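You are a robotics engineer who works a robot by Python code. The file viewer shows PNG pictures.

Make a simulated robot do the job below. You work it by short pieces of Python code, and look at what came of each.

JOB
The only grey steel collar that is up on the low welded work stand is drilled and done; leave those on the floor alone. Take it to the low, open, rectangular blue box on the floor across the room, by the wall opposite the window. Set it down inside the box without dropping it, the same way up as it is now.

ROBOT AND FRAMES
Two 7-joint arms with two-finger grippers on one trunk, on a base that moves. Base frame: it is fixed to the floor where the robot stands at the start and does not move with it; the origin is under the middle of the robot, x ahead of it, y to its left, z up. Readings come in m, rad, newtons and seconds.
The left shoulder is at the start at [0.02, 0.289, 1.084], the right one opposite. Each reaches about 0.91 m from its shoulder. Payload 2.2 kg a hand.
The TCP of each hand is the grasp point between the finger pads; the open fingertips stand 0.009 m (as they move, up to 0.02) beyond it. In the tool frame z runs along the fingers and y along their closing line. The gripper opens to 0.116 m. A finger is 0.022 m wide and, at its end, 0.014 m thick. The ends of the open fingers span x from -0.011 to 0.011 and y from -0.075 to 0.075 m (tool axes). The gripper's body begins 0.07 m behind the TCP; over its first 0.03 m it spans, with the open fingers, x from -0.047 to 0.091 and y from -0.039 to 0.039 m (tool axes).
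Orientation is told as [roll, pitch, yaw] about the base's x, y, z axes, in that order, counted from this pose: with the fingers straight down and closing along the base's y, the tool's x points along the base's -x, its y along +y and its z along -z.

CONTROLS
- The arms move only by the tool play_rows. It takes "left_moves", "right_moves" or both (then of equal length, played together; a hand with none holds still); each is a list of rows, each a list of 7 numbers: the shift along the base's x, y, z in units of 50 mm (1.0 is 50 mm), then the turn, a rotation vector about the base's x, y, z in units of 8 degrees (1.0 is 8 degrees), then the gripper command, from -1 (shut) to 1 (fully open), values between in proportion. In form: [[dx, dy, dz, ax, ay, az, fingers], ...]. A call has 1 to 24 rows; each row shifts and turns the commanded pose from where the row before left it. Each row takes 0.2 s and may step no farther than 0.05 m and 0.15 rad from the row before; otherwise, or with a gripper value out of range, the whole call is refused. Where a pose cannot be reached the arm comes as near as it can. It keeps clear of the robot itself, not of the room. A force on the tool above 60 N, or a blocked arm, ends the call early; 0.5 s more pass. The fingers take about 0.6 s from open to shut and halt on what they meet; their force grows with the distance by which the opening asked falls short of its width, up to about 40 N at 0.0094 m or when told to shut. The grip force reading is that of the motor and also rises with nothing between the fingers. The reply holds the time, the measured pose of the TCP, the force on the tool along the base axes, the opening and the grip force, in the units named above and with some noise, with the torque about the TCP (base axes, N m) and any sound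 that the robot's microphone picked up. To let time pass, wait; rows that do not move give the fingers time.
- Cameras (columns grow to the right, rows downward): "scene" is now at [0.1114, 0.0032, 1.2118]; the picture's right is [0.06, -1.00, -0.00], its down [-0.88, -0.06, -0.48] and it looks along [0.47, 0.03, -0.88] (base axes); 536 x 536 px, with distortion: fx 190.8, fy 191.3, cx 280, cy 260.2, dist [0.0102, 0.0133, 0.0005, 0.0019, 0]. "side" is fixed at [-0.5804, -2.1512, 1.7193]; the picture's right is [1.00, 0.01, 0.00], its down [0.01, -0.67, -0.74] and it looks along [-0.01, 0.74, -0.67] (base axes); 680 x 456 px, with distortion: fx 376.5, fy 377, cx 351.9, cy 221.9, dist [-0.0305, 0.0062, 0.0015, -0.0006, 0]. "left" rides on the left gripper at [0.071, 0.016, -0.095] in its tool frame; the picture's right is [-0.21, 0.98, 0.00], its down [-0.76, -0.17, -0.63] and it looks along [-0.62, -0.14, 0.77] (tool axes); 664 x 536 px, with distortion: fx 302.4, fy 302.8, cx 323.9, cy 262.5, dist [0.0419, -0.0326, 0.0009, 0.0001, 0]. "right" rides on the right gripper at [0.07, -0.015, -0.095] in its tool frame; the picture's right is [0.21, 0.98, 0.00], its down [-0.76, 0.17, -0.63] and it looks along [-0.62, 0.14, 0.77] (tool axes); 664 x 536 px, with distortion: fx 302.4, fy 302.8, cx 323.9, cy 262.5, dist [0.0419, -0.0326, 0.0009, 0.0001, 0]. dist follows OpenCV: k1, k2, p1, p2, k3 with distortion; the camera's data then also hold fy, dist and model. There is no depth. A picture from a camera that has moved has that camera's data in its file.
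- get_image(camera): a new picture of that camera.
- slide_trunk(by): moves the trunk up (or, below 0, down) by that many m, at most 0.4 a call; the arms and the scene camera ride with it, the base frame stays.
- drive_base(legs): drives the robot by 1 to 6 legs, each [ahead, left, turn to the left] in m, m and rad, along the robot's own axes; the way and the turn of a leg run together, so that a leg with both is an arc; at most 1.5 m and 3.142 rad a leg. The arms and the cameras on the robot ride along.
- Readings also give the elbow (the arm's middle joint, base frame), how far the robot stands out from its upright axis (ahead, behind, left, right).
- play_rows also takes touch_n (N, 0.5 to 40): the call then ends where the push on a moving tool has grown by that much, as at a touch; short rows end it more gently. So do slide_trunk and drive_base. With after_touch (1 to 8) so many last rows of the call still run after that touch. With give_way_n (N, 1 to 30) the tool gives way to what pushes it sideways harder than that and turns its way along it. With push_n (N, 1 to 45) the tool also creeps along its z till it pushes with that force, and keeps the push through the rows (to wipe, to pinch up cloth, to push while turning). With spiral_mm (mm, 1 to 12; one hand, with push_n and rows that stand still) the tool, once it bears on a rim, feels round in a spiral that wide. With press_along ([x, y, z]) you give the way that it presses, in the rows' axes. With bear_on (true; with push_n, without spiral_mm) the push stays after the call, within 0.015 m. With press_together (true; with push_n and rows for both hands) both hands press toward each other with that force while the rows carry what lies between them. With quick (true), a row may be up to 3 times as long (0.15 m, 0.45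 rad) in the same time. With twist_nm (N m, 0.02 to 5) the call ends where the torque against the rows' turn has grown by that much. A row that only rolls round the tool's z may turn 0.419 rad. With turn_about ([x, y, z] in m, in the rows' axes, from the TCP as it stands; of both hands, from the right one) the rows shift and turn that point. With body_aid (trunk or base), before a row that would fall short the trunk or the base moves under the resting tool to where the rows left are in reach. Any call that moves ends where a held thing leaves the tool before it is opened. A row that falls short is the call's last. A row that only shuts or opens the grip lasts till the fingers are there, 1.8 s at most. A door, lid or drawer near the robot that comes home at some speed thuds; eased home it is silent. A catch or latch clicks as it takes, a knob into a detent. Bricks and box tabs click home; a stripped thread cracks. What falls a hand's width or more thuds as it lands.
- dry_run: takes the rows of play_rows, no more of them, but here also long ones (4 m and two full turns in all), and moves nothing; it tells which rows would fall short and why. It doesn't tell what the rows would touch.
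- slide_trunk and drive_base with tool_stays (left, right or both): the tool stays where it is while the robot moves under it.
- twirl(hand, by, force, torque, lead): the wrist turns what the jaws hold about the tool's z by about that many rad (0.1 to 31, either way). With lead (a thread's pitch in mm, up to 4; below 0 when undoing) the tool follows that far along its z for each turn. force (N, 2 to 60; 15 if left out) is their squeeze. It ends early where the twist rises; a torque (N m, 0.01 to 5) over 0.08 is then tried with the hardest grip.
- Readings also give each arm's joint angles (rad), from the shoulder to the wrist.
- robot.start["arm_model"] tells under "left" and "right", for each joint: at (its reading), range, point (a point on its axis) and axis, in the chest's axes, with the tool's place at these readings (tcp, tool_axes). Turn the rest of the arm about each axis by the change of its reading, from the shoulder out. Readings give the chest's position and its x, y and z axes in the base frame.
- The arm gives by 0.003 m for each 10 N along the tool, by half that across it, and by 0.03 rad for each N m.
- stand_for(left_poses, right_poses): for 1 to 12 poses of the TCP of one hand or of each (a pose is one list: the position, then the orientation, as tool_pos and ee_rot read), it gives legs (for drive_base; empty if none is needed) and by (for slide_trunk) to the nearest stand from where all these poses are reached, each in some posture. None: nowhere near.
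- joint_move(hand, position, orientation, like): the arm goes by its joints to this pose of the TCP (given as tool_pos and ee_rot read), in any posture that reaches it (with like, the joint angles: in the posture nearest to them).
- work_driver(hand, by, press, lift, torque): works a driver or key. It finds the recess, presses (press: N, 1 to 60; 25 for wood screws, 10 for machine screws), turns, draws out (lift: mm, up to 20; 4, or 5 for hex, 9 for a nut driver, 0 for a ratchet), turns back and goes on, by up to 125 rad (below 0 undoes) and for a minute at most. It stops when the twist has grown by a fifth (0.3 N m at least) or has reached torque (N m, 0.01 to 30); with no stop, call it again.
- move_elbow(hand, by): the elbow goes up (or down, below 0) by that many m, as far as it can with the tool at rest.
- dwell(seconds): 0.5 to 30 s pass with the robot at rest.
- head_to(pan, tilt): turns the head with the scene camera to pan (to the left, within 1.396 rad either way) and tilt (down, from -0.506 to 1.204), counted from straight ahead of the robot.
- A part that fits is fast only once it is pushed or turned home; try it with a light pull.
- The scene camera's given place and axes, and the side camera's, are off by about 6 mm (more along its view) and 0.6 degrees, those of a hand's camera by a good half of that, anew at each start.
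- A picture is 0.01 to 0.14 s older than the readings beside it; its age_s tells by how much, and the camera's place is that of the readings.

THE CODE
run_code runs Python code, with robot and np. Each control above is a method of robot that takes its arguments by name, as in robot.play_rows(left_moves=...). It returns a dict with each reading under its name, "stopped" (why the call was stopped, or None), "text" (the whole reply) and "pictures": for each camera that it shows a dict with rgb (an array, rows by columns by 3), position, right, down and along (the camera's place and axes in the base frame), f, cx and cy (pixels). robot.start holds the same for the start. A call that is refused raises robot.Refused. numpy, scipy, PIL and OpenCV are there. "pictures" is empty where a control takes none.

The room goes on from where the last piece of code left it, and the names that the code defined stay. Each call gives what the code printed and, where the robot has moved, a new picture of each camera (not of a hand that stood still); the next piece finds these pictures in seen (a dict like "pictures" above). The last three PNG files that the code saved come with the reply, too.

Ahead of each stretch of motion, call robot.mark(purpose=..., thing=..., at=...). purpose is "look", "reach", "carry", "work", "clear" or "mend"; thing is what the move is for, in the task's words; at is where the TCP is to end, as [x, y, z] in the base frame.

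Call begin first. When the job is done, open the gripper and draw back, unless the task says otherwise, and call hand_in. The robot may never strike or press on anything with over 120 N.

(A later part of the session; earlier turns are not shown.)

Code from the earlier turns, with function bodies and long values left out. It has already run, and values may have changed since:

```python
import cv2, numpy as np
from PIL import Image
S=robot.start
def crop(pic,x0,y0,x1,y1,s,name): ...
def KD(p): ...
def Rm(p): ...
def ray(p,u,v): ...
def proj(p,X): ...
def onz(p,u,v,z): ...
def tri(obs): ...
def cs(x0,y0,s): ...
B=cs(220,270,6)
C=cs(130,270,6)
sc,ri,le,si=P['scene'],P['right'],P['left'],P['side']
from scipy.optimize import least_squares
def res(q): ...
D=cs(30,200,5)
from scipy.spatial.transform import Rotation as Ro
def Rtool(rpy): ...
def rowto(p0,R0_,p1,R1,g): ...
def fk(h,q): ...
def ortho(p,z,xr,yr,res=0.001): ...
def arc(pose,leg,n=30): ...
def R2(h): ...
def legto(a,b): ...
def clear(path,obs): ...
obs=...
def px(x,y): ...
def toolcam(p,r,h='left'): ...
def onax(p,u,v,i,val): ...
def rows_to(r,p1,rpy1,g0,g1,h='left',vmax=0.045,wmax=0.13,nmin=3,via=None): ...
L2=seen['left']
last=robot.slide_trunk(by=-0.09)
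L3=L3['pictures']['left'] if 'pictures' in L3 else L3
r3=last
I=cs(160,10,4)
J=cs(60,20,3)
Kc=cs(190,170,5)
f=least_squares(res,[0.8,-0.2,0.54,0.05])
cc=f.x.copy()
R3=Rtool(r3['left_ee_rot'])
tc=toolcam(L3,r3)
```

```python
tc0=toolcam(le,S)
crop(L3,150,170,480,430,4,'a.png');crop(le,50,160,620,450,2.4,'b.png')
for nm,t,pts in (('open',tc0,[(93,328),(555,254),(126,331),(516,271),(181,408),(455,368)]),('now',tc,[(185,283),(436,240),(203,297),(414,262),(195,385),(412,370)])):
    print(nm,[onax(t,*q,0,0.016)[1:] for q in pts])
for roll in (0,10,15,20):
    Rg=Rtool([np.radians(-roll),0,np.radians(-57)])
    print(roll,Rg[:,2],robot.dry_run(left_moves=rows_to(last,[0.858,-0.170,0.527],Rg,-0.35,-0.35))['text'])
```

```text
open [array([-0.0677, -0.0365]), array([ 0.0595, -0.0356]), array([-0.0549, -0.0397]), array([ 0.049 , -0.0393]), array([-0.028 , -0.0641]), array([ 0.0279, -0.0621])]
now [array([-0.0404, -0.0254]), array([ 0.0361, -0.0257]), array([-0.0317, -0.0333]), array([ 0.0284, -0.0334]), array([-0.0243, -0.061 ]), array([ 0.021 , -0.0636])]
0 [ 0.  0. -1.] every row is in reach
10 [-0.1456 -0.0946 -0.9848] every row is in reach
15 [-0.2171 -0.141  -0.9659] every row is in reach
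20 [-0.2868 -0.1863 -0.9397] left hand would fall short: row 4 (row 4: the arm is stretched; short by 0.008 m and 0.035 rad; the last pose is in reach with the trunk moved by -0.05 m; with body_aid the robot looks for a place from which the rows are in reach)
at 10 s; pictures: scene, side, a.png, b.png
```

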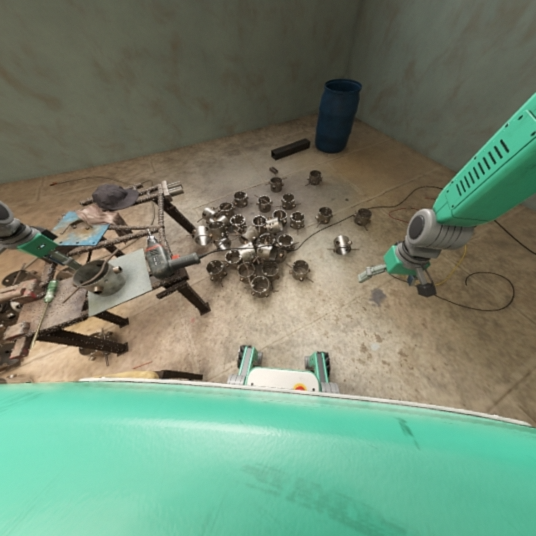

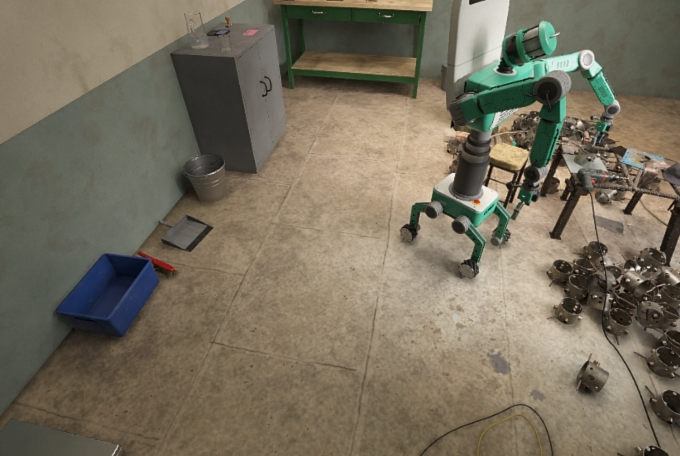

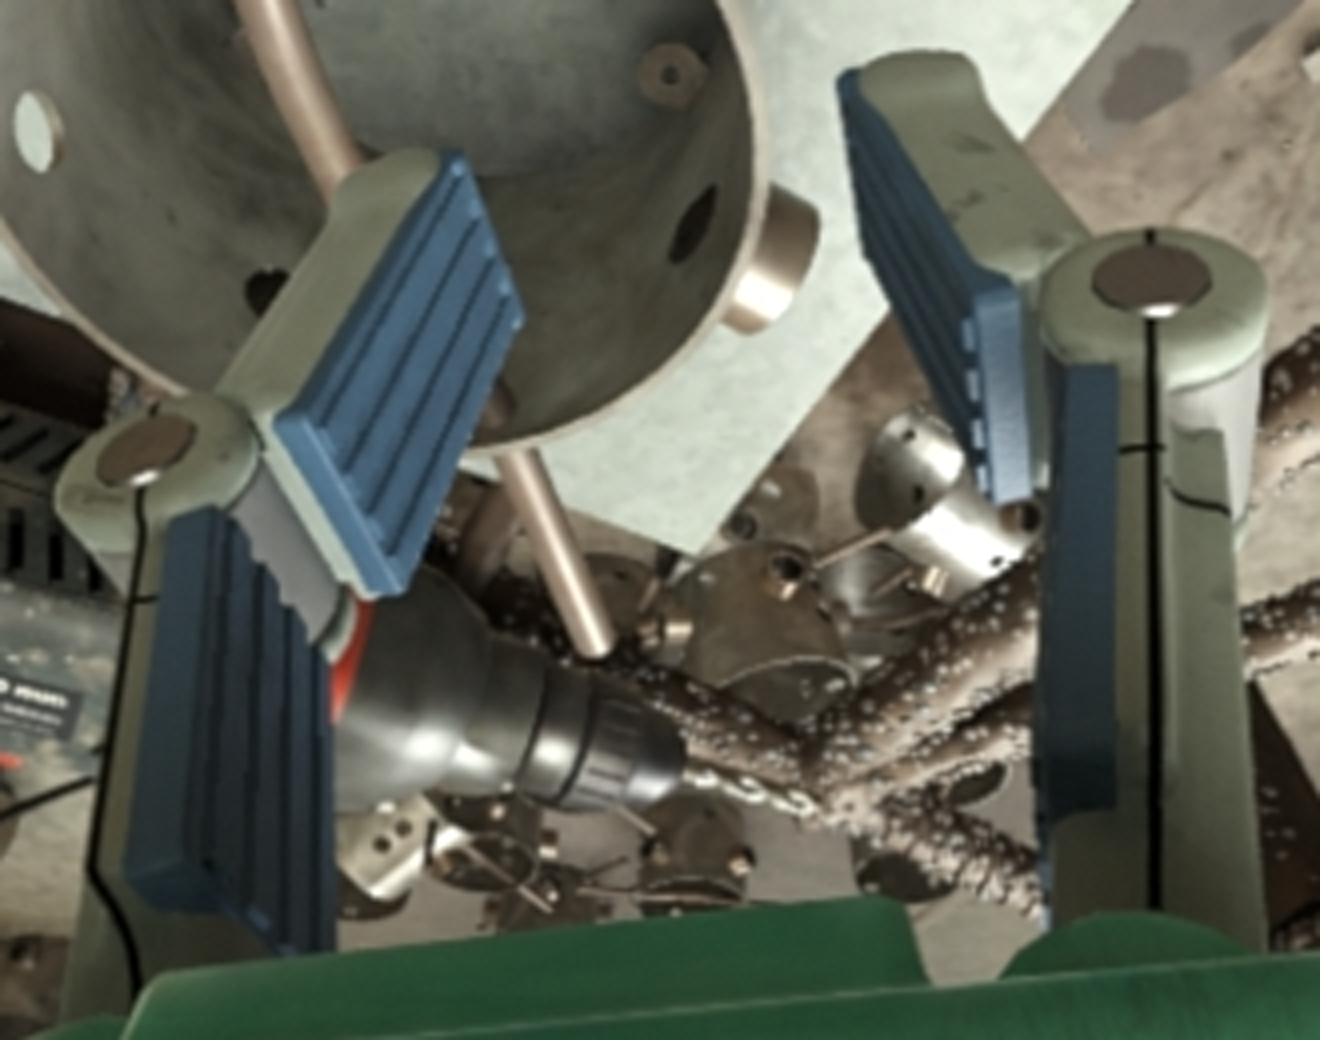

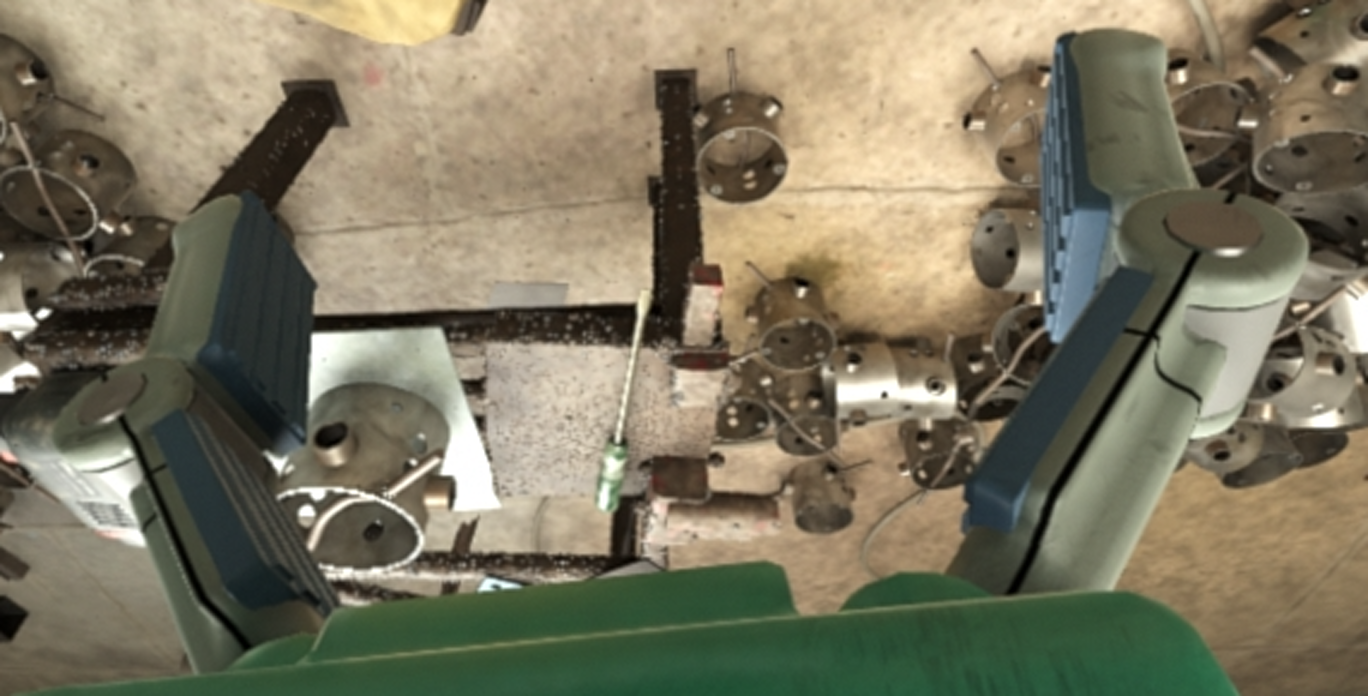

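```python
Rg=Rtool([np.radians(-12),0,np.radians(-57)])
tip=np.array([0.857,-0.169,0.507]);pg=tip-0.018*Rg[:,2]
robot.mark(purpose='reach',thing='grey steel collar on the work stand',at=pg.tolist())
rows=rows_to(last,pg,Rg,-0.35,-0.35,vmax=0.016)
print(len(rows),robot.dry_run(left_moves=rows)['text'])
last=robot.play_rows(left_moves=rows);print(last['text'])
```

```text
7 every row is in reach
clock: 12.8
left_tool_pos: [0.8591, -0.1667, 0.5276]
left_ee_rot: [-0.206, -0.001, -0.991]
left_wrist_force: [0.4, 0.0, -0.1]
left_wrist_torque: [0.01, 0.01, -0.02]
left_width: 0.0382
left_grasp_force: 0.0
left_joint angles: [1.353, 0.993, 0.574, 0.606, -0.367, -1.07, -1.04]
left_elbow: [0.6131, -0.1529, 0.9228]
right_tool_pos: [0.1457, -0.891, 0.6432]
right_ee_rot: [0.001, 0.002, -0.749]
right_wrist_force: [-0.2, -0.1, 0.1]
right_wrist_torque: [0.01, -0.03, -0.05]
right_width: 0.1147
right_grasp_force: 0.1
right_joint angles: [2.211, -0.033, 0.019, 2.147, 0.147, -0.063, -0.108]
right_elbow: [0.104, -0.8537, 1.1836]
left joints allow a turn about the tool's z of: [1.92, -4.189]
trunk travel left (down, up): [-0.137, 0.353]
robot x, y, heading: [0.0519, -0.4284, -0.755]
stands out: [0.483, 0.314, 0.845, 0.348]
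chest position: [0.0537, -0.428, 0.992]
chest axes: [[0.7322, -0.6811, -0.0037], [0.6811, 0.7322, -0.0031], [0.0049, -0.0003, 1.0]]
head pan, tilt: [0.063, 1.0]
at 13 s; pictures: scene, left, side
```

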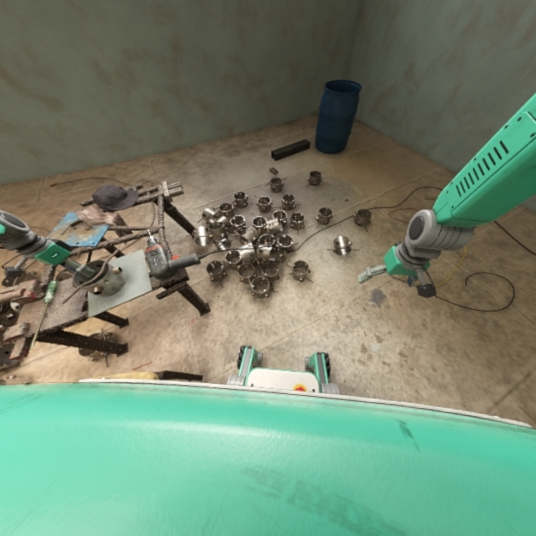

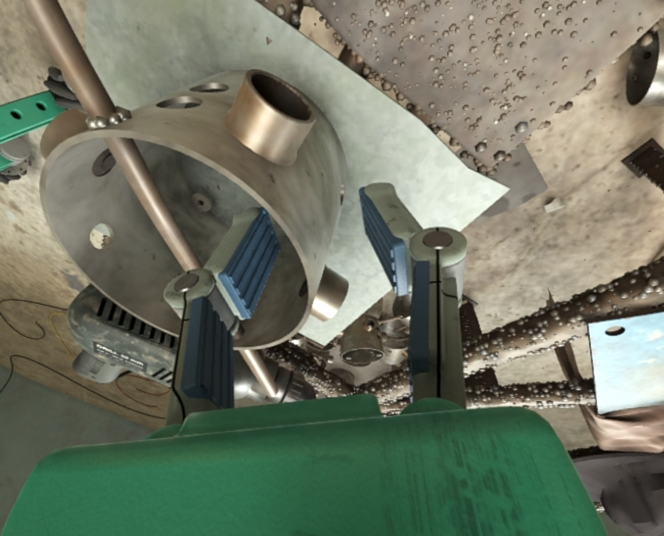

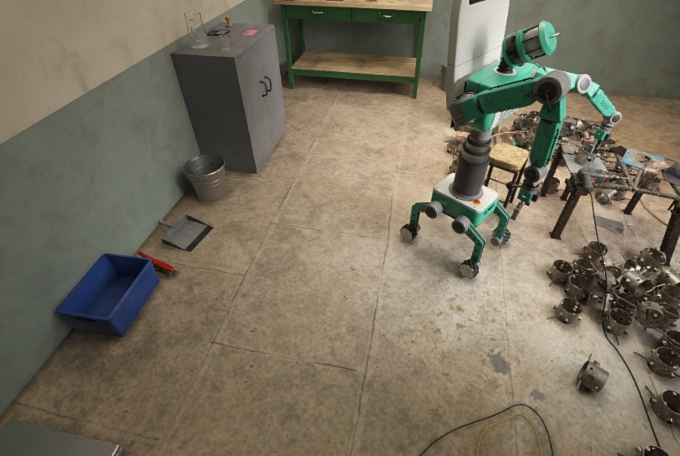

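```python
L4=seen['left'];r4=last
last=robot.play_rows(left_moves=[[0,0,0,0,0,0,g] for g in (-0.65,-1,-1,-1,-1)]);print(last['text'])
L5=robot.get_image(camera='left')['pictures']['left'];r5=last
crop(L5,20,40,470,420,2.6,'a.png')
```

```text
clock: 14.7
left_tool_pos: [0.8591, -0.1664, 0.5273]
left_ee_rot: [-0.21, 0.0, -0.991]
left_wrist_force: [1.1, 1.4, -0.4]
left_mean force: [0.38, 0.2, -0.02]
left_wrist_torque: [0.0, -0.02, 0.01]
left_width: 0.0058
left_grasp_force: 39.7
left_joint angles: [1.347, 0.99, 0.576, 0.599, -0.365, -1.077, -1.044]
left_elbow: [0.6107, -0.1507, 0.923]
right_tool_pos: [0.1459, -0.891, 0.6431]
right_ee_rot: [0.001, 0.002, -0.749]
right_wrist_force: [1.1, 0.2, -0.1]
right_mean force: [-0.01, 0.03, -0.23]
right_wrist_torque: [-0.01, 0.0, -0.03]
right_width: 0.1147
right_grasp_force: 0.1
right_joint angles: [2.211, -0.033, 0.019, 2.147, 0.147, -0.063, -0.108]
right_elbow: [0.104, -0.8537, 1.1836]
left joints allow a turn about the tool's z of: [1.92, -4.189]
trunk travel left (down, up): [-0.137, 0.353]
robot x, y, heading: [0.0519, -0.4284, -0.755]
stands out: [0.483, 0.314, 0.846, 0.348]
chest position: [0.0541, -0.4278, 0.992]
chest axes: [[0.7322, -0.6811, -0.004], [0.6811, 0.7322, -0.0035], [0.0053, -0.0001, 1.0]]
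head pan, tilt: [0.063, 1.0]
at 15 s; pictures: scene, left, side, a.png
```

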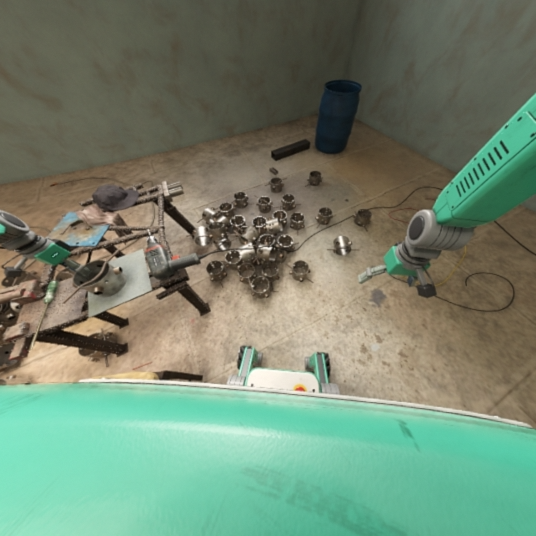

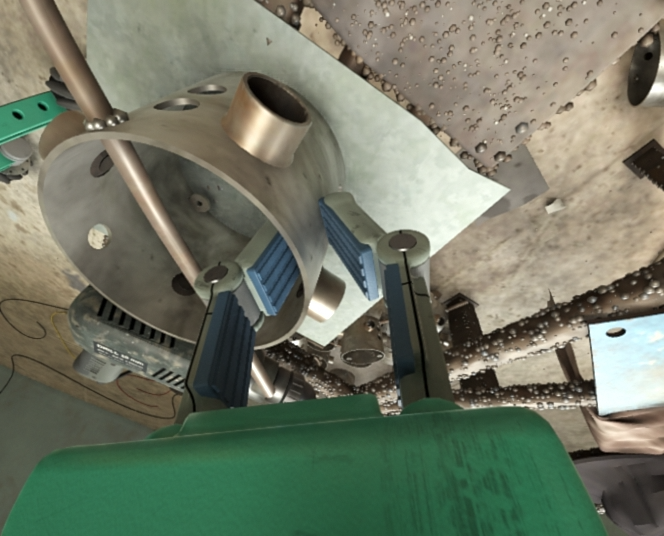

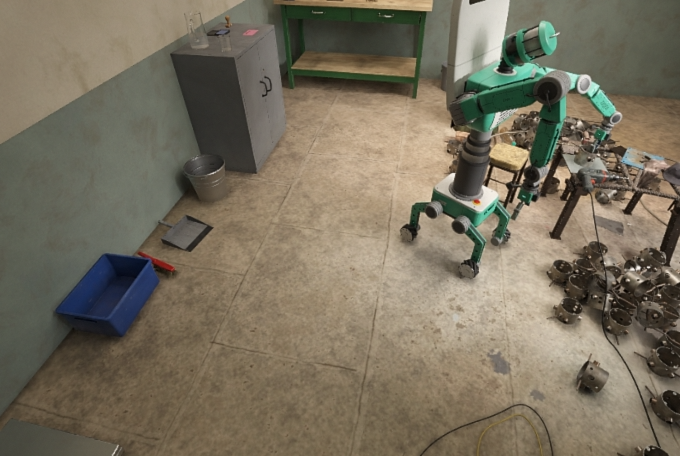

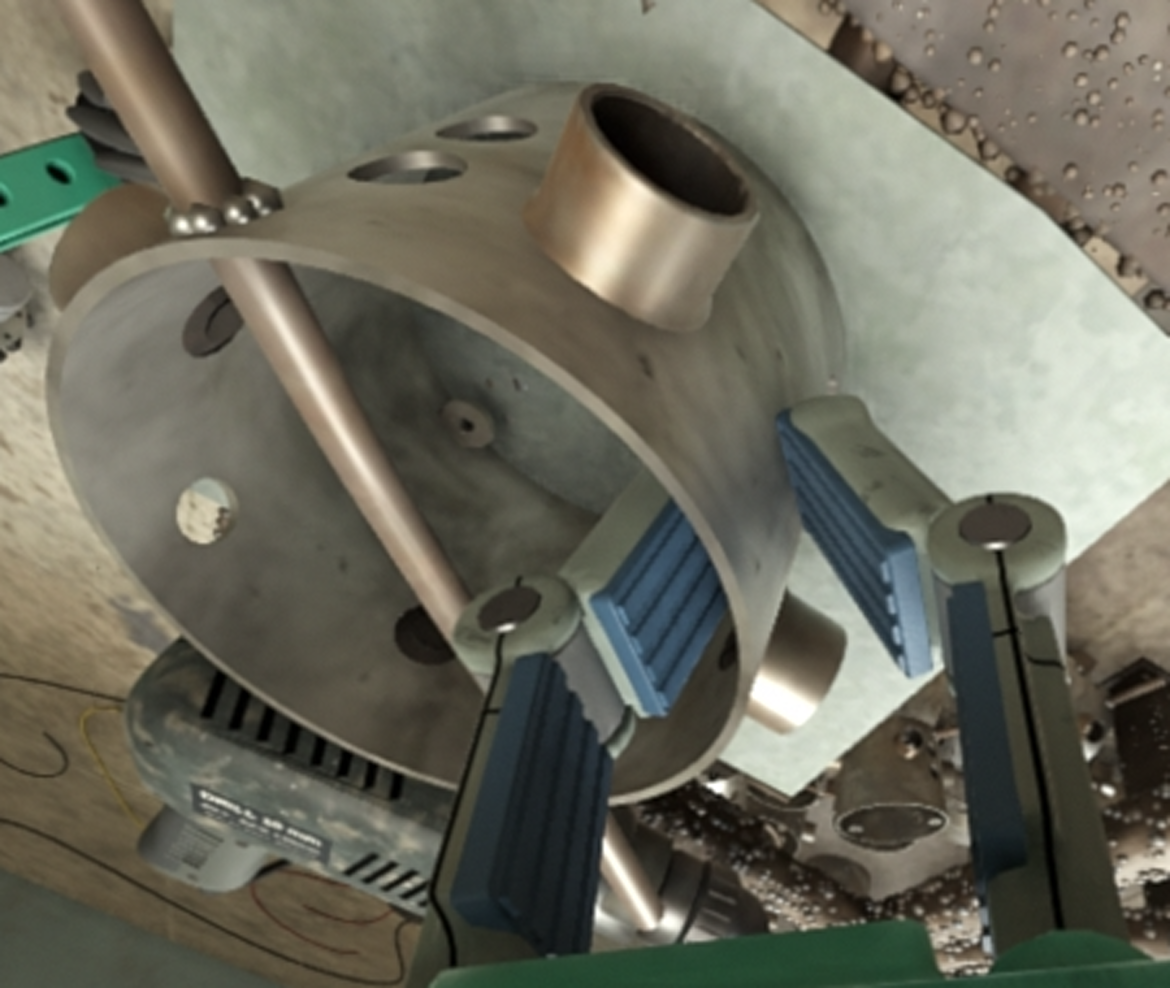

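```python
robot.mark(purpose='carry',thing='grey steel collar',at=[0.856,-0.168,0.58])
rows=[[-0.06*d,-0.04*d,d,0,0,0,-1] for d in (0.06,0.1,0.14,0.2,0.25,0.2,0.1)]
last=robot.play_rows(left_moves=rows);print(last['text'])
L6=robot.get_image(camera='left')['pictures']['left'];r6=last
crop(L6,20,40,470,420,2.6,'a.png')
```

```text
clock: 16.4
left_tool_pos: [0.8558, -0.17, 0.5798]
left_ee_rot: [-0.203, -0.002, -0.99]
left_wrist_force: [-0.3, -0.1, -5.1]
left_wrist_torque: [0.14, -0.23, -0.01]
left_width: 0.0061
left_grasp_force: 39.8
left_joint angles: [1.651, 1.084, 0.44, 0.845, -0.524, -1.044, -0.927]
left_elbow: [0.6072, -0.1218, 0.9807]
right_tool_pos: [0.146, -0.891, 0.6431]
right_ee_rot: [-0.001, 0.002, -0.749]
right_wrist_force: [-0.3, 0.0, 0.1]
right_wrist_torque: [-0.04, 0.02, 0.0]
right_width: 0.1147
right_grasp_force: 0.1
right_joint angles: [2.211, -0.031, 0.019, 2.147, 0.145, -0.063, -0.108]
right_elbow: [0.104, -0.8537, 1.1836]
left joints allow a turn about the tool's z of: [2.094, -4.363]
trunk travel left (down, up): [-0.137, 0.353]
robot x, y, heading: [0.0519, -0.4284, -0.755]
stands out: [0.483, 0.314, 0.84, 0.348]
chest position: [0.0549, -0.4275, 0.9933]
chest axes: [[0.7322, -0.6811, -0.0043], [0.6811, 0.7322, -0.0041], [0.0059, 0.0001, 1.0]]
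head pan, tilt: [0.063, 1.0]
at 16 s; pictures: scene, left, side, a.png
```

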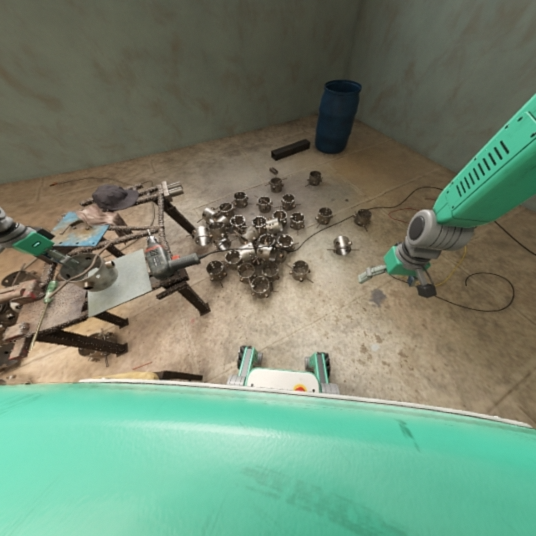

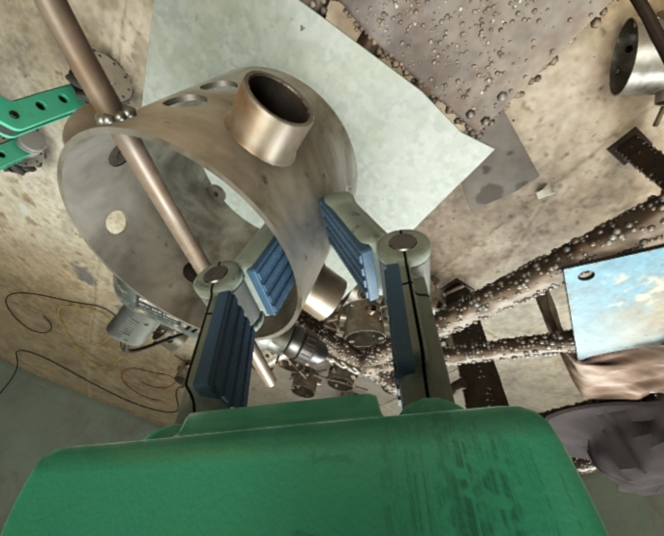

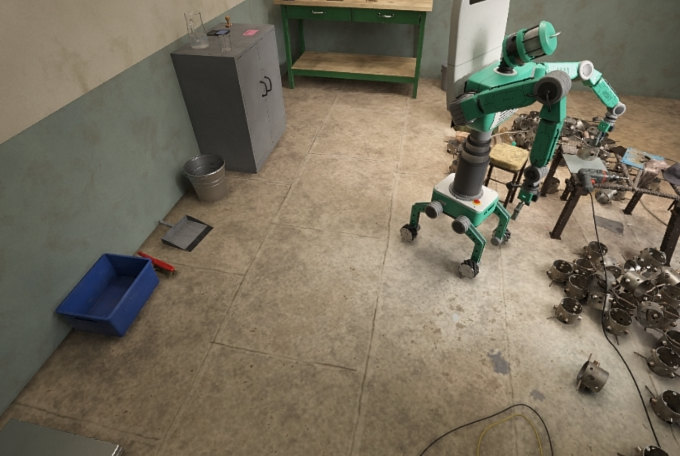

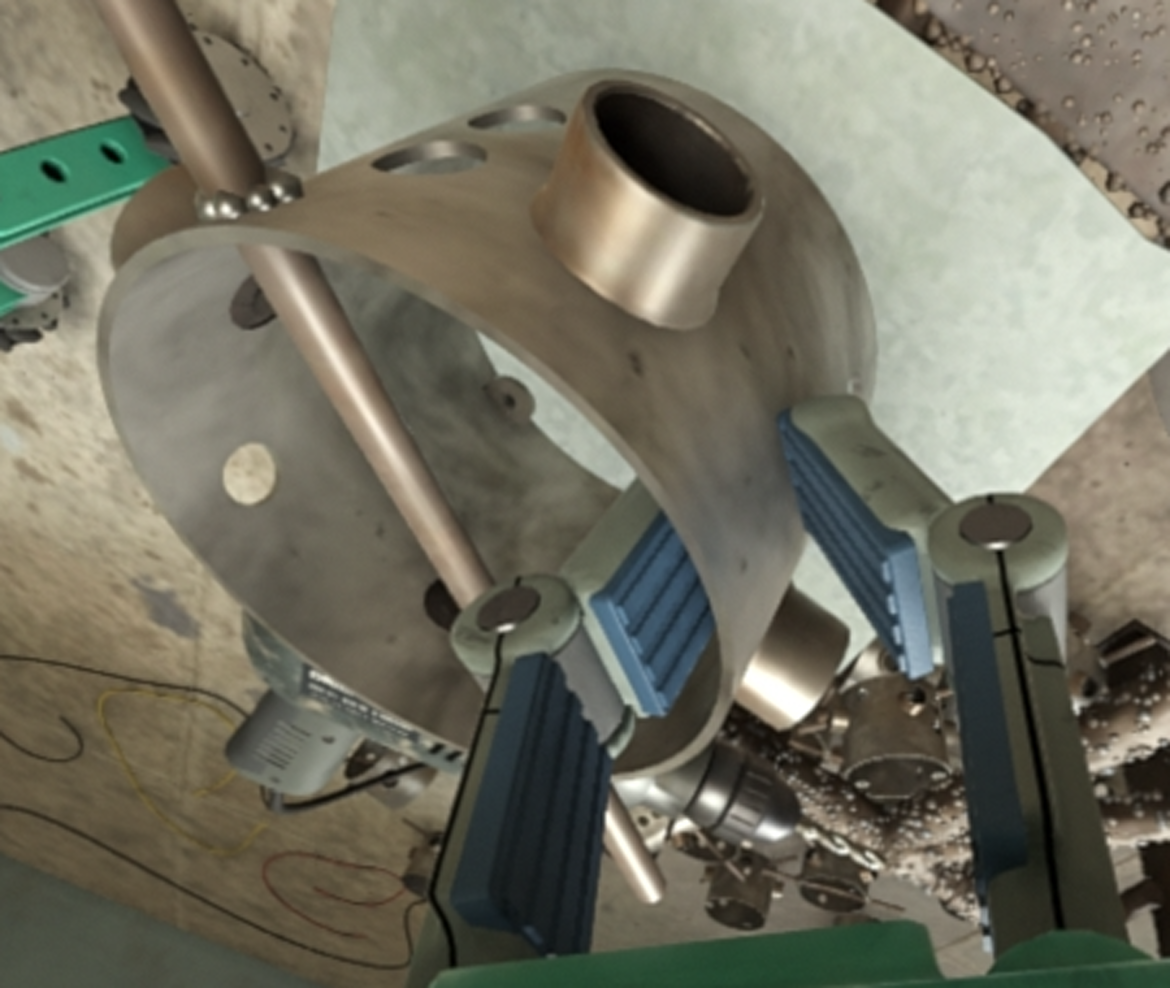

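```python
M=cs(20,40,2.6)
def fitrim(t,pts,rad=0.0533):
    def rs(q):
        n=Ro.from_rotvec([q[3],q[4],0]).apply([0,0,-1.]);out=[]
        for u,v in pts:
            o,d=ray(t,u,v);X=o+d*((q[:3]-o)@n)/(d@n);out.append(np.linalg.norm(X-q[:3])-rad)
        return out
    f=least_squares(rs,[0,-0.058,0,-0.3,0]);n=Ro.from_rotvec([f.x[3],f.x[4],0]).apply([0,0,-1.])
    return f.x[:3],n,np.degrees(f.x[3:]),np.abs(f.fun).max()
t5=toolcam(L5,r5);t6=toolcam(L6,r6)
f5=fitrim(t5,[M(*q) for q in [(220,247),(130,267),(70,330),(54,390),(75,490),(130,590),(240,695),(380,775),(650,795),(720,745),(745,660),(715,560),(650,455),(550,365),(440,300),(320,258)]])
f6=fitrim(t6,[M(*q) for q in [(220,235),(150,252),(110,305),(104,360),(125,450),(185,550),(280,650),(400,732),(650,770),(705,735),(728,660),(700,560),(640,465),(550,375),(440,300),(320,248)]])
print(f5,Rtool(r5['left_ee_rot'])@f5[1],r5['left_tool_pos']+Rtool(r5['left_ee_rot'])@f5[0]);print(f6,Rtool(r6['left_ee_rot'])@f6[1])
def w_of(r,a,l):
    b=r['robot x, y, heading'];return np.array(b[:2])+R2(b[2])@[a,l]
pc=np.r_[w_of(last,0.46,0.38),0.68];hd=last['robot x, y, heading'][2]
Rc=Rtool([np.radians(-19),0,hd+np.radians(105)])
rows=rows_to(last,pc,Rc,-1,-1,vmax=0.03,wmax=0.115,via=[0.82,-0.19,0.71])
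print(pc,len(rows),robot.dry_run(left_moves=rows)['text'])
R=Rtool(last['left_ee_rot']);p=np.array(last['left_tool_pos'])
for w in rows:
    R=Ro.from_rotvec(np.radians(8*np.array(w[3:6]))).as_matrix()@R;p=p+0.05*np.array(w[:3]);print(p+R@(f6[0]-0.088*f6[1]),round(np.degrees(np.arccos((R@f6[1])[2])),1))
```

```text
(array([ 0.0041, -0.061 , -0.0014]), array([ 0.0379, -0.1913, -0.9808]), array([-11.0296,  -2.1846]), np.float64(0.0005351356806196847)) [-0.0062  0.0412  0.9991] [ 0.8072 -0.1955  0.5414]
(array([ 0.0045, -0.0611,  0.0041]), array([ 0.0262, -0.3047, -0.9521]), array([-17.7402,  -1.5283]), np.float64(0.0009144920516291205)) [-0.1045 -0.0348  0.9939]
[ 0.6473 -0.4669  0.68  ] 23 every row is in reach
[ 0.8115 -0.1988  0.5048] 6.3
[ 0.8109 -0.2037  0.5129] 6.2
[ 0.8099 -0.2119  0.5244] 6.1
[ 0.8086 -0.2208  0.5353] 5.9
[ 0.8072 -0.2305  0.5454] 5.7
[ 0.8054 -0.241   0.5549] 5.5
[ 0.8034 -0.2521  0.5636] 5.4
[ 0.801  -0.264   0.5717] 5.2
[ 0.7981 -0.2765  0.579 ] 4.9
[ 0.7948 -0.2896  0.5856] 4.7
[ 0.791  -0.3034  0.5916] 4.5
[ 0.7866 -0.3178  0.5967] 4.3
[ 0.7816 -0.3328  0.6012] 4.0
[ 0.7759 -0.3484  0.6049] 3.8
[ 0.7695 -0.3647  0.6079] 3.5
[ 0.7623 -0.3815  0.6102] 3.3
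[ 0.7543 -0.3991  0.6117] 3.0
[ 0.7454 -0.4173  0.6125] 2.8
[ 0.7356 -0.4363  0.6125] 2.5
[ 0.7248 -0.456   0.6118] 2.3
[ 0.7129 -0.4764  0.6103] 2.1
[ 0.7045 -0.4905  0.6089] 2.0
[ 0.7001 -0.4977  0.6081] 2.0
at 16 s; pictures: scene, side
```

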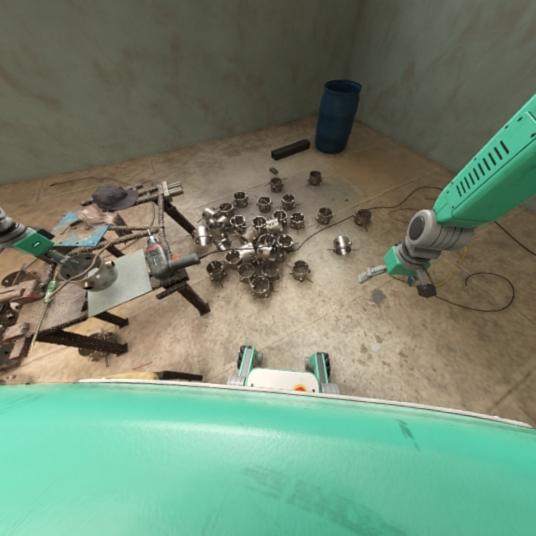

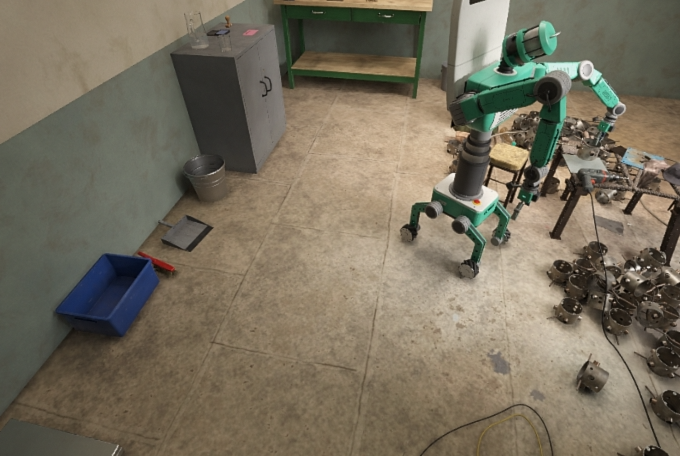

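```python
robot.mark(purpose='carry',thing='grey steel collar',at=pc.tolist())
last=robot.play_rows(left_moves=rows);print(last['text'])
```

```text
clock: 22.2
left_tool_pos: [0.6481, -0.4647, 0.6801]
left_ee_rot: [-0.331, 0.004, 1.075]
left_wrist_force: [1.0, 0.6, -5.4]
left_wrist_torque: [0.14, 0.24, 0.04]
left_width: 0.0061
left_grasp_force: 39.7
left_joint angles: [2.283, 0.131, -0.14, 2.115, -0.016, 0.175, 1.653]
left_elbow: [0.5127, -0.3912, 1.209]
right_tool_pos: [0.1458, -0.8909, 0.6431]
right_ee_rot: [-0.001, 0.002, -0.749]
right_wrist_force: [0.5, 0.4, 0.3]
right_wrist_torque: [0.03, 0.05, 0.0]
right_width: 0.1147
right_grasp_force: 0.1
right_joint angles: [2.213, -0.038, 0.021, 2.149, 0.148, -0.061, -0.105]
right_elbow: [0.1037, -0.8538, 1.1877]
left joints allow a turn about the tool's z of: [2.967, -2.967]
trunk travel left (down, up): [-0.137, 0.353]
robot x, y, heading: [0.0519, -0.4284, -0.755]
stands out: [0.492, 0.313, 0.424, 0.348]
chest position: [0.0533, -0.4297, 0.9943]
chest axes: [[0.7321, -0.6811, -0.0047], [0.6811, 0.7322, -0.0015], [0.0045, -0.0021, 1.0]]
head pan, tilt: [0.063, 1.0]
at 22 s; pictures: scene, left, side
```

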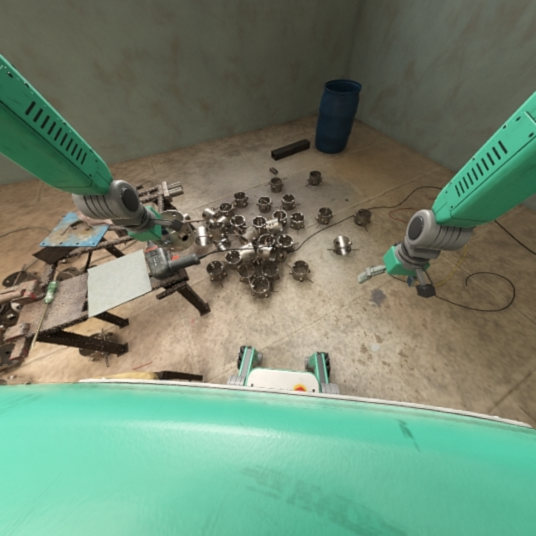

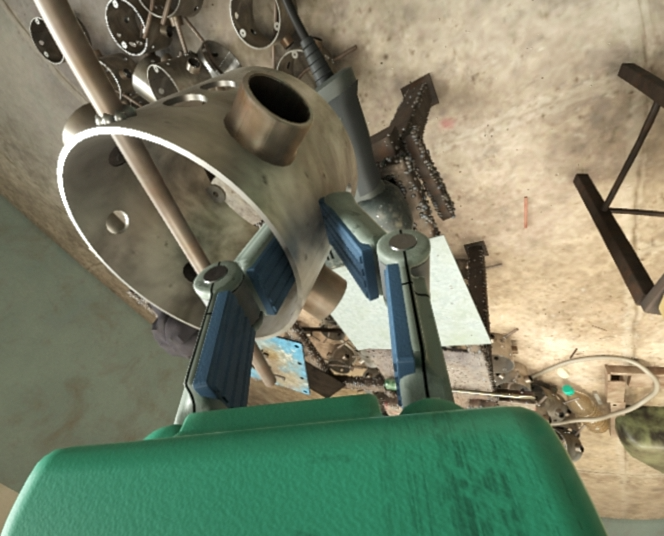

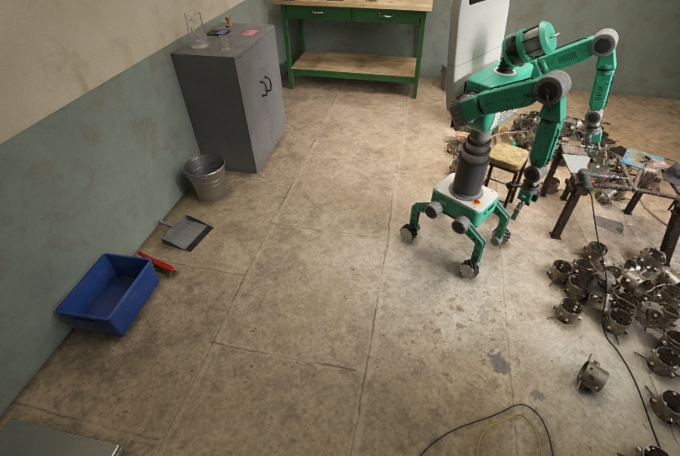

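```python
a=np.array(last['robot x, y, heading']);w1=np.array([-0.38,-0.64,np.radians(-135)]);w2=np.array([-1.06,-0.87,np.radians(-200)])
l1=legto(a,w1);l2=legto(w1,w2);print(l1,l2)
path=np.vstack([arc(a,l1),arc(w1,l2)])
cl=clear(path,obs)
for k,v in cl.items():print(k,v)
cp=np.array([p[:2]+R2(p[2])@[0.52,0.40] for p in path]);print(cp[::5].round(2).tolist(),path[:,1].min())
assert min(min(v) for v in cl.values())>0.08 and cp[:,1].min()>-1.6
robot.mark(purpose='carry',thing='grey steel collar to the blue box',at=[-1.85,-0.95,0.08])
last=robot.drive_base(legs=[l1,l2]);print(last['text'])
```

```text
[0.22866800258621542, -0.48526927897729943, -1.601194490192345] [0.7534197808243402, 0.08167929816423158, -1.1344640137963142]
stool1 [0.13, 0.16, 0.17, 0.22, 0.29, 0.37, 0.45, 0.52, 0.6, 0.69, 0.75, 0.83, 0.91, 0.99, 1.08]
stool2 [0.17, 0.24, 0.28, 0.3, 0.33, 0.39, 0.47, 0.55, 0.67, 0.78, 0.86, 0.93, 1.01, 1.09, 1.17]
stool3 [0.34, 0.35, 0.38, 0.44, 0.51, 0.59, 0.67, 0.73, 0.81, 0.88, 0.95, 1.03, 1.11, 1.2, 1.28]
col1 [0.37, 0.42, 0.48, 0.56, 0.64, 0.71, 0.75, 0.76, 0.8, 0.88, 0.96, 1.04, 1.13, 1.21, 1.29]
col2 [0.2, 0.15, 0.2, 0.32, 0.41, 0.46, 0.47, 0.5, 0.55, 0.64, 0.76, 0.89, 1.0, 1.08, 1.15]
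stand [0.2, 0.3, 0.4, 0.47, 0.49, 0.51, 0.56, 0.62, 0.72, 0.85, 0.97, 1.07, 1.14, 1.21, 1.29]
[[0.69, -0.55], [0.6, -0.79], [0.45, -1.0], [0.24, -1.17], [0.0, -1.27], [-0.26, -1.31], [-0.51, -1.31], [-0.72, -1.36], [-0.93, -1.38], [-1.15, -1.35], [-1.36, -1.28], [-1.55, -1.18]] -0.8892506175070238
clock: 30.2
left_tool_pos: [-1.6262, -1.0763, 0.6814]
left_ee_rot: [-0.336, 0.002, -1.665]
left_wrist_force: [0.5, -0.8, -4.5]
left_wrist_torque: [-0.03, -0.3, 0.01]
left_width: 0.0061
left_grasp_force: 39.6
left_joint angles: [2.285, 0.126, -0.141, 2.121, -0.01, 0.182, 1.655]
left_elbow: [-1.473, -1.0892, 1.2083]
right_tool_pos: [-1.3303, -0.4886, 0.6444]
right_ee_rot: [0.002, 0.002, 2.792]
right_wrist_force: [0.2, 0.5, -0.3]
right_wrist_torque: [-0.01, 0.01, 0.01]
right_width: 0.1147
right_grasp_force: 0.0
right_joint angles: [2.213, -0.038, 0.021, 2.15, 0.148, -0.061, -0.105]
right_elbow: [-1.2779, -0.5074, 1.1874]
trunk travel left (down, up): [-0.138, 0.352]
robot x, y, heading: [-1.0609, -0.8761, 2.787]
stands out: [0.491, 0.297, 0.423, 0.348]
chest position: [-1.065, -0.8761, 0.9938]
chest axes: [[-0.9399, 0.3413, -0.0041], [-0.3413, -0.94, -0.0011], [-0.0042, 0.0003, 1.0]]
head pan, tilt: [0.063, 1.0]
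cut short: leg 1, 2
at 30 s; pictures: scene, right, left, side
```

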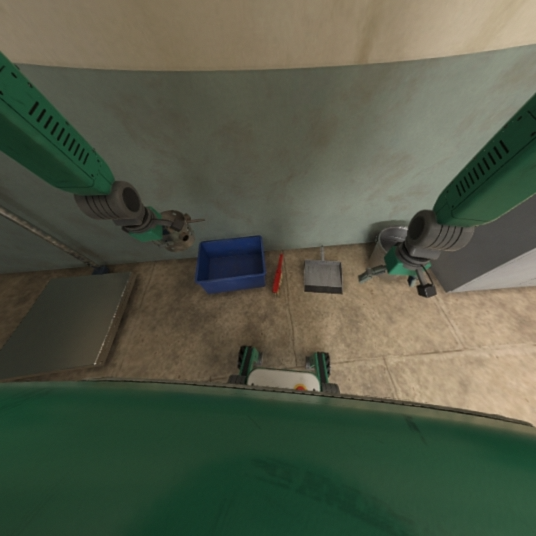

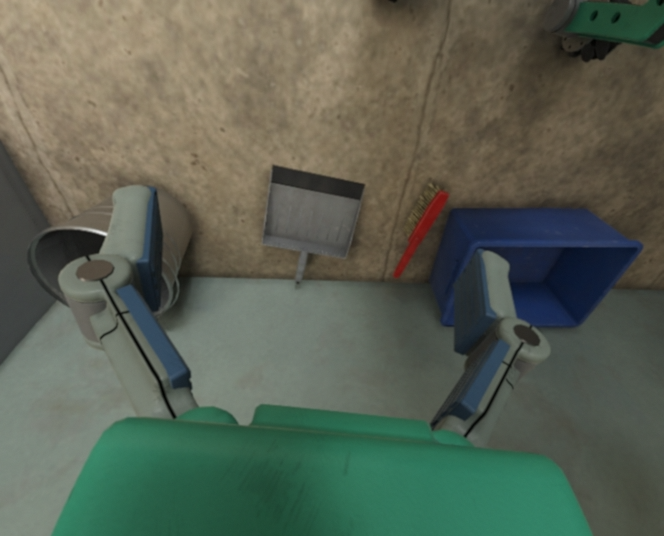

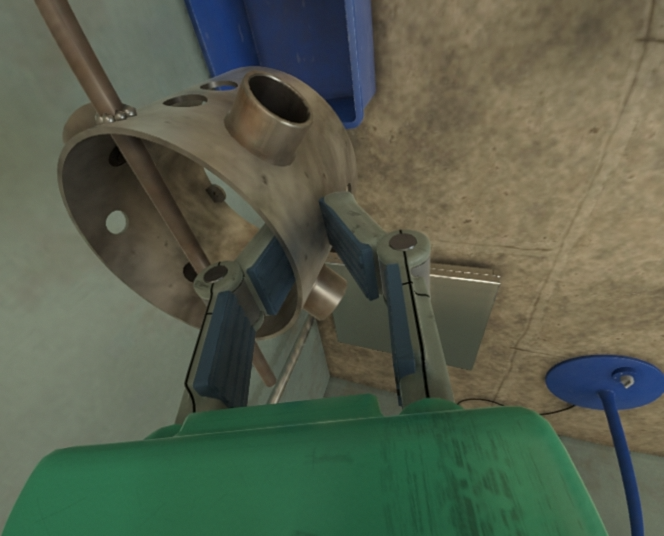

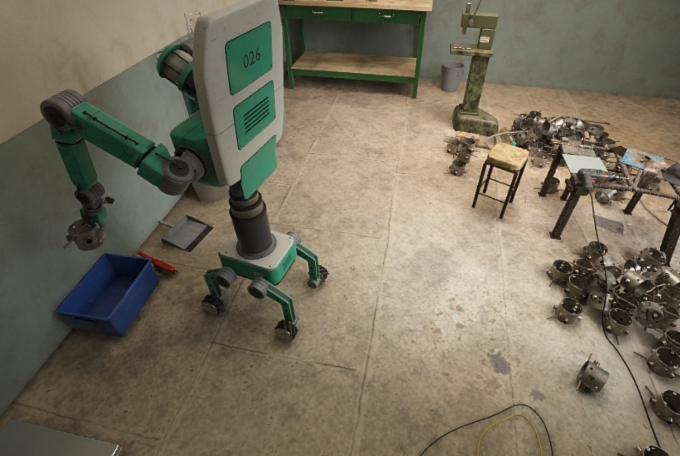

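```python
P7=dict(seen);r7=last;print(last['stopped'])
def cropg(pic,x0,y0,x1,y1,s,name,g=0.65):
    im=(255*(pic['rgb'][y0:y1,x0:x1]/255.)**g).astype(np.uint8)
    Image.fromarray(cv2.resize(im,None,fx=s,fy=s,interpolation=cv2.INTER_CUBIC)).save(name)
cropg(P7['scene'],180,220,360,310,7,'a.png');cropg(P7['right'],380,160,660,340,4,'b.png')
d=np.abs(P7['side']['rgb'].astype(int)-si['rgb']).clip(0,85)*3;Image.fromarray(cv2.resize(d.astype(np.uint8),None,fx=1.6,fy=1.6)).save('c.png')
```

```text
None
at 30 s; pictures: a.png, b.png, c.png
```

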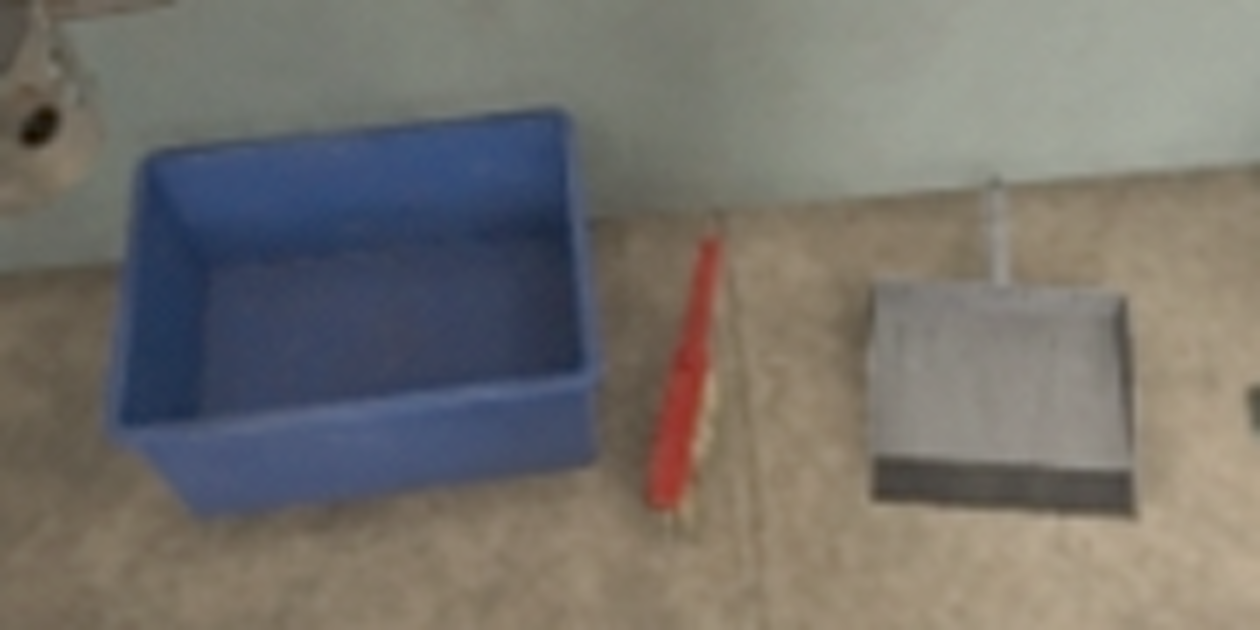

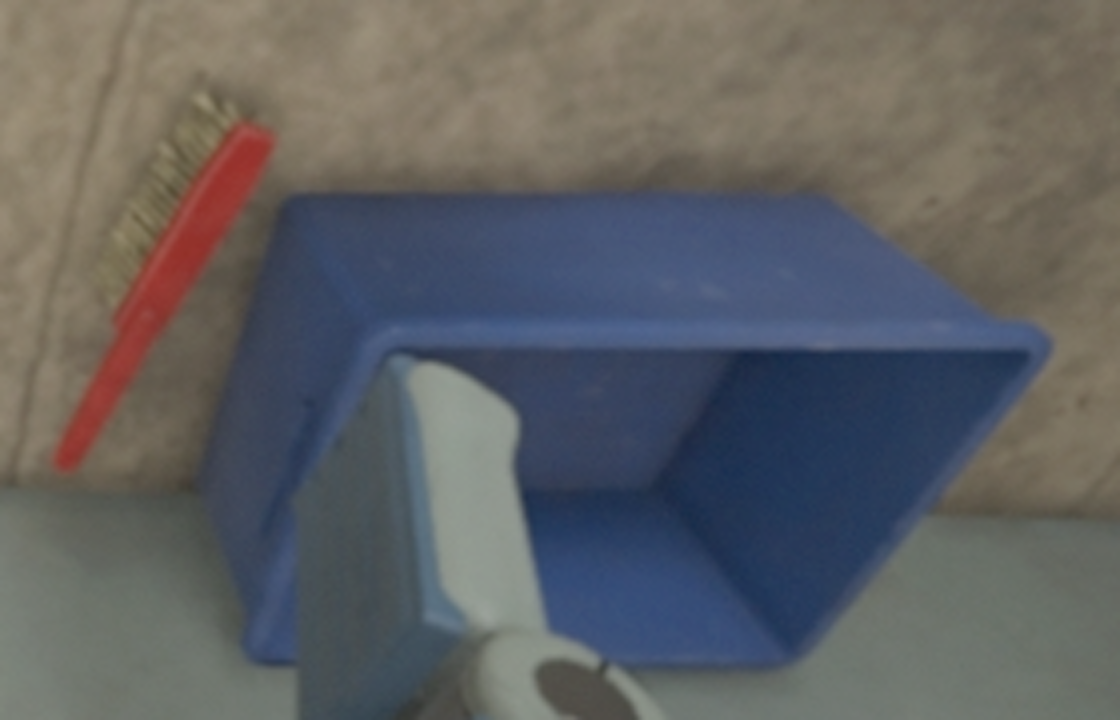

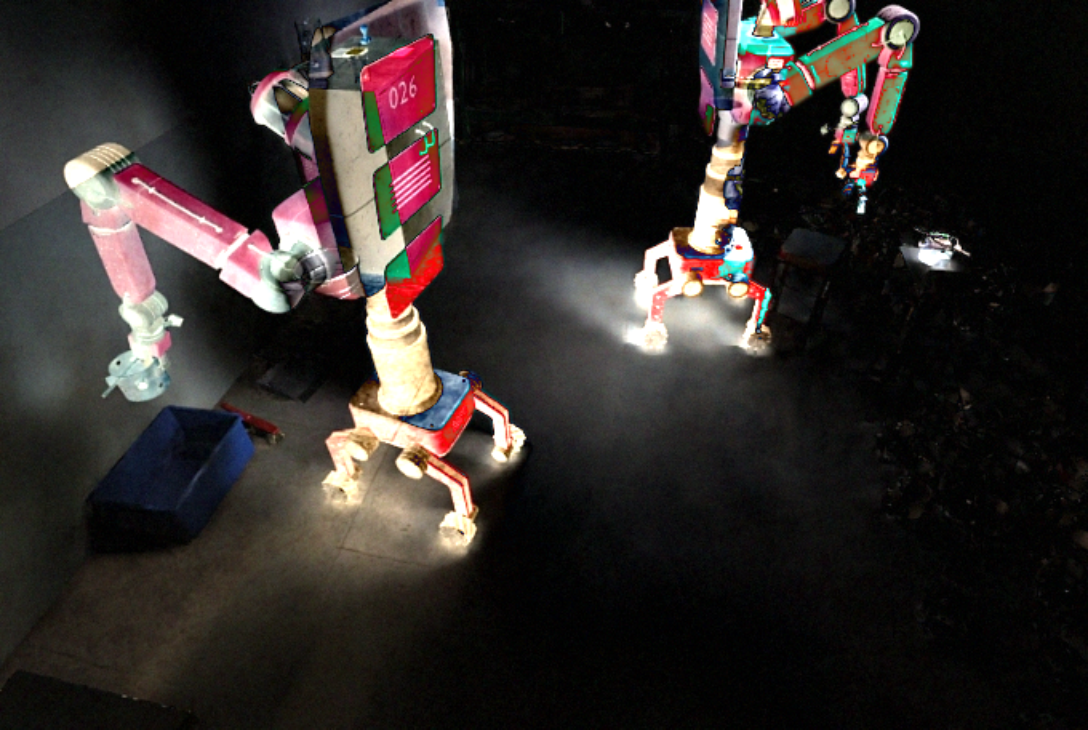

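```python
N=cs(180,220,7);O=cs(380,160,4);s7=P7['scene'];g7=P7['right']
cor=[((140,156),(797,668),(124,560)),((572,105),(243,664),(370,264)),((602,383),(368,320),(608,293)),((104,445),(1058,325),(394,603))]
for a_,b_,c_ in cor:
    print(tri([(s7,*N(*a_)),(g7,*O(*b_)),(si,*D(*c_))]),onz(g7,*O(*b_),0.16)[:2],onz(s7,*N(*a_),0.16)[:2])
print('bottom',[onz(g7,*O(*q),0)[:2] for q in [(287,196),(828,195),(657,490),(200,480)]])
print('brush',onz(g7,*O(200,75),0),onz(g7,*O(275,130),0.04),'pan',onz(g7,364,183,0),onz(g7,273,165,0),'wall',onz(g7,200,277,0),onz(g7,660,290,0))
print('left cam corner',onz(P7['left'],361,127,0.16),onz(P7['left'],375,98,0))
```

```text
(array([-2.0358, -1.1222,  0.1791]), [array([-0.7, -1.6]), array([-0.2, -0.4]), array([2.2, 0.6])]) [-2.0645 -1.145 ] [-2.0386 -1.1244]
(array([-1.9804, -0.7346,  0.1842]), [array([-0.5, -1.6]), array([0. , 0.8]), array([2.4, 1. ])]) [-2.0084 -0.7446] [-1.9867 -0.7318]
(array([-1.69  , -0.7749,  0.185 ]), [array([ 0. , -1.7]), array([1.6, 1.9]), array([2.5, 1. ])]) [-1.7036 -0.783 ] [-1.693 -0.776]
(array([-1.7476, -1.1639,  0.177 ]), [array([ 0. , -1.2]), array([1.2, 0.8]), array([1.7, 0.6])]) [-1.7598 -1.1801] [-1.7504 -1.1703]
bottom [array([-1.7132, -0.7898]), array([-1.7616, -1.1522]), array([-2.0325, -1.123 ]), array([-1.9727, -0.7538])]
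brush [-1.6165 -0.7236  0.    ] [-1.6402 -0.7605  0.04  ] pan [-1.6061 -0.5573  0.    ] [-1.5287 -0.3355  0.    ] wall [-1.861  -0.0122  0.    ] [-2.1245 -1.533   0.    ]
left cam corner [-1.765  -1.1758  0.16  ] [-1.7686 -1.1645  0.    ]
at 30 s; pictures: none, as the robot has not moved
```

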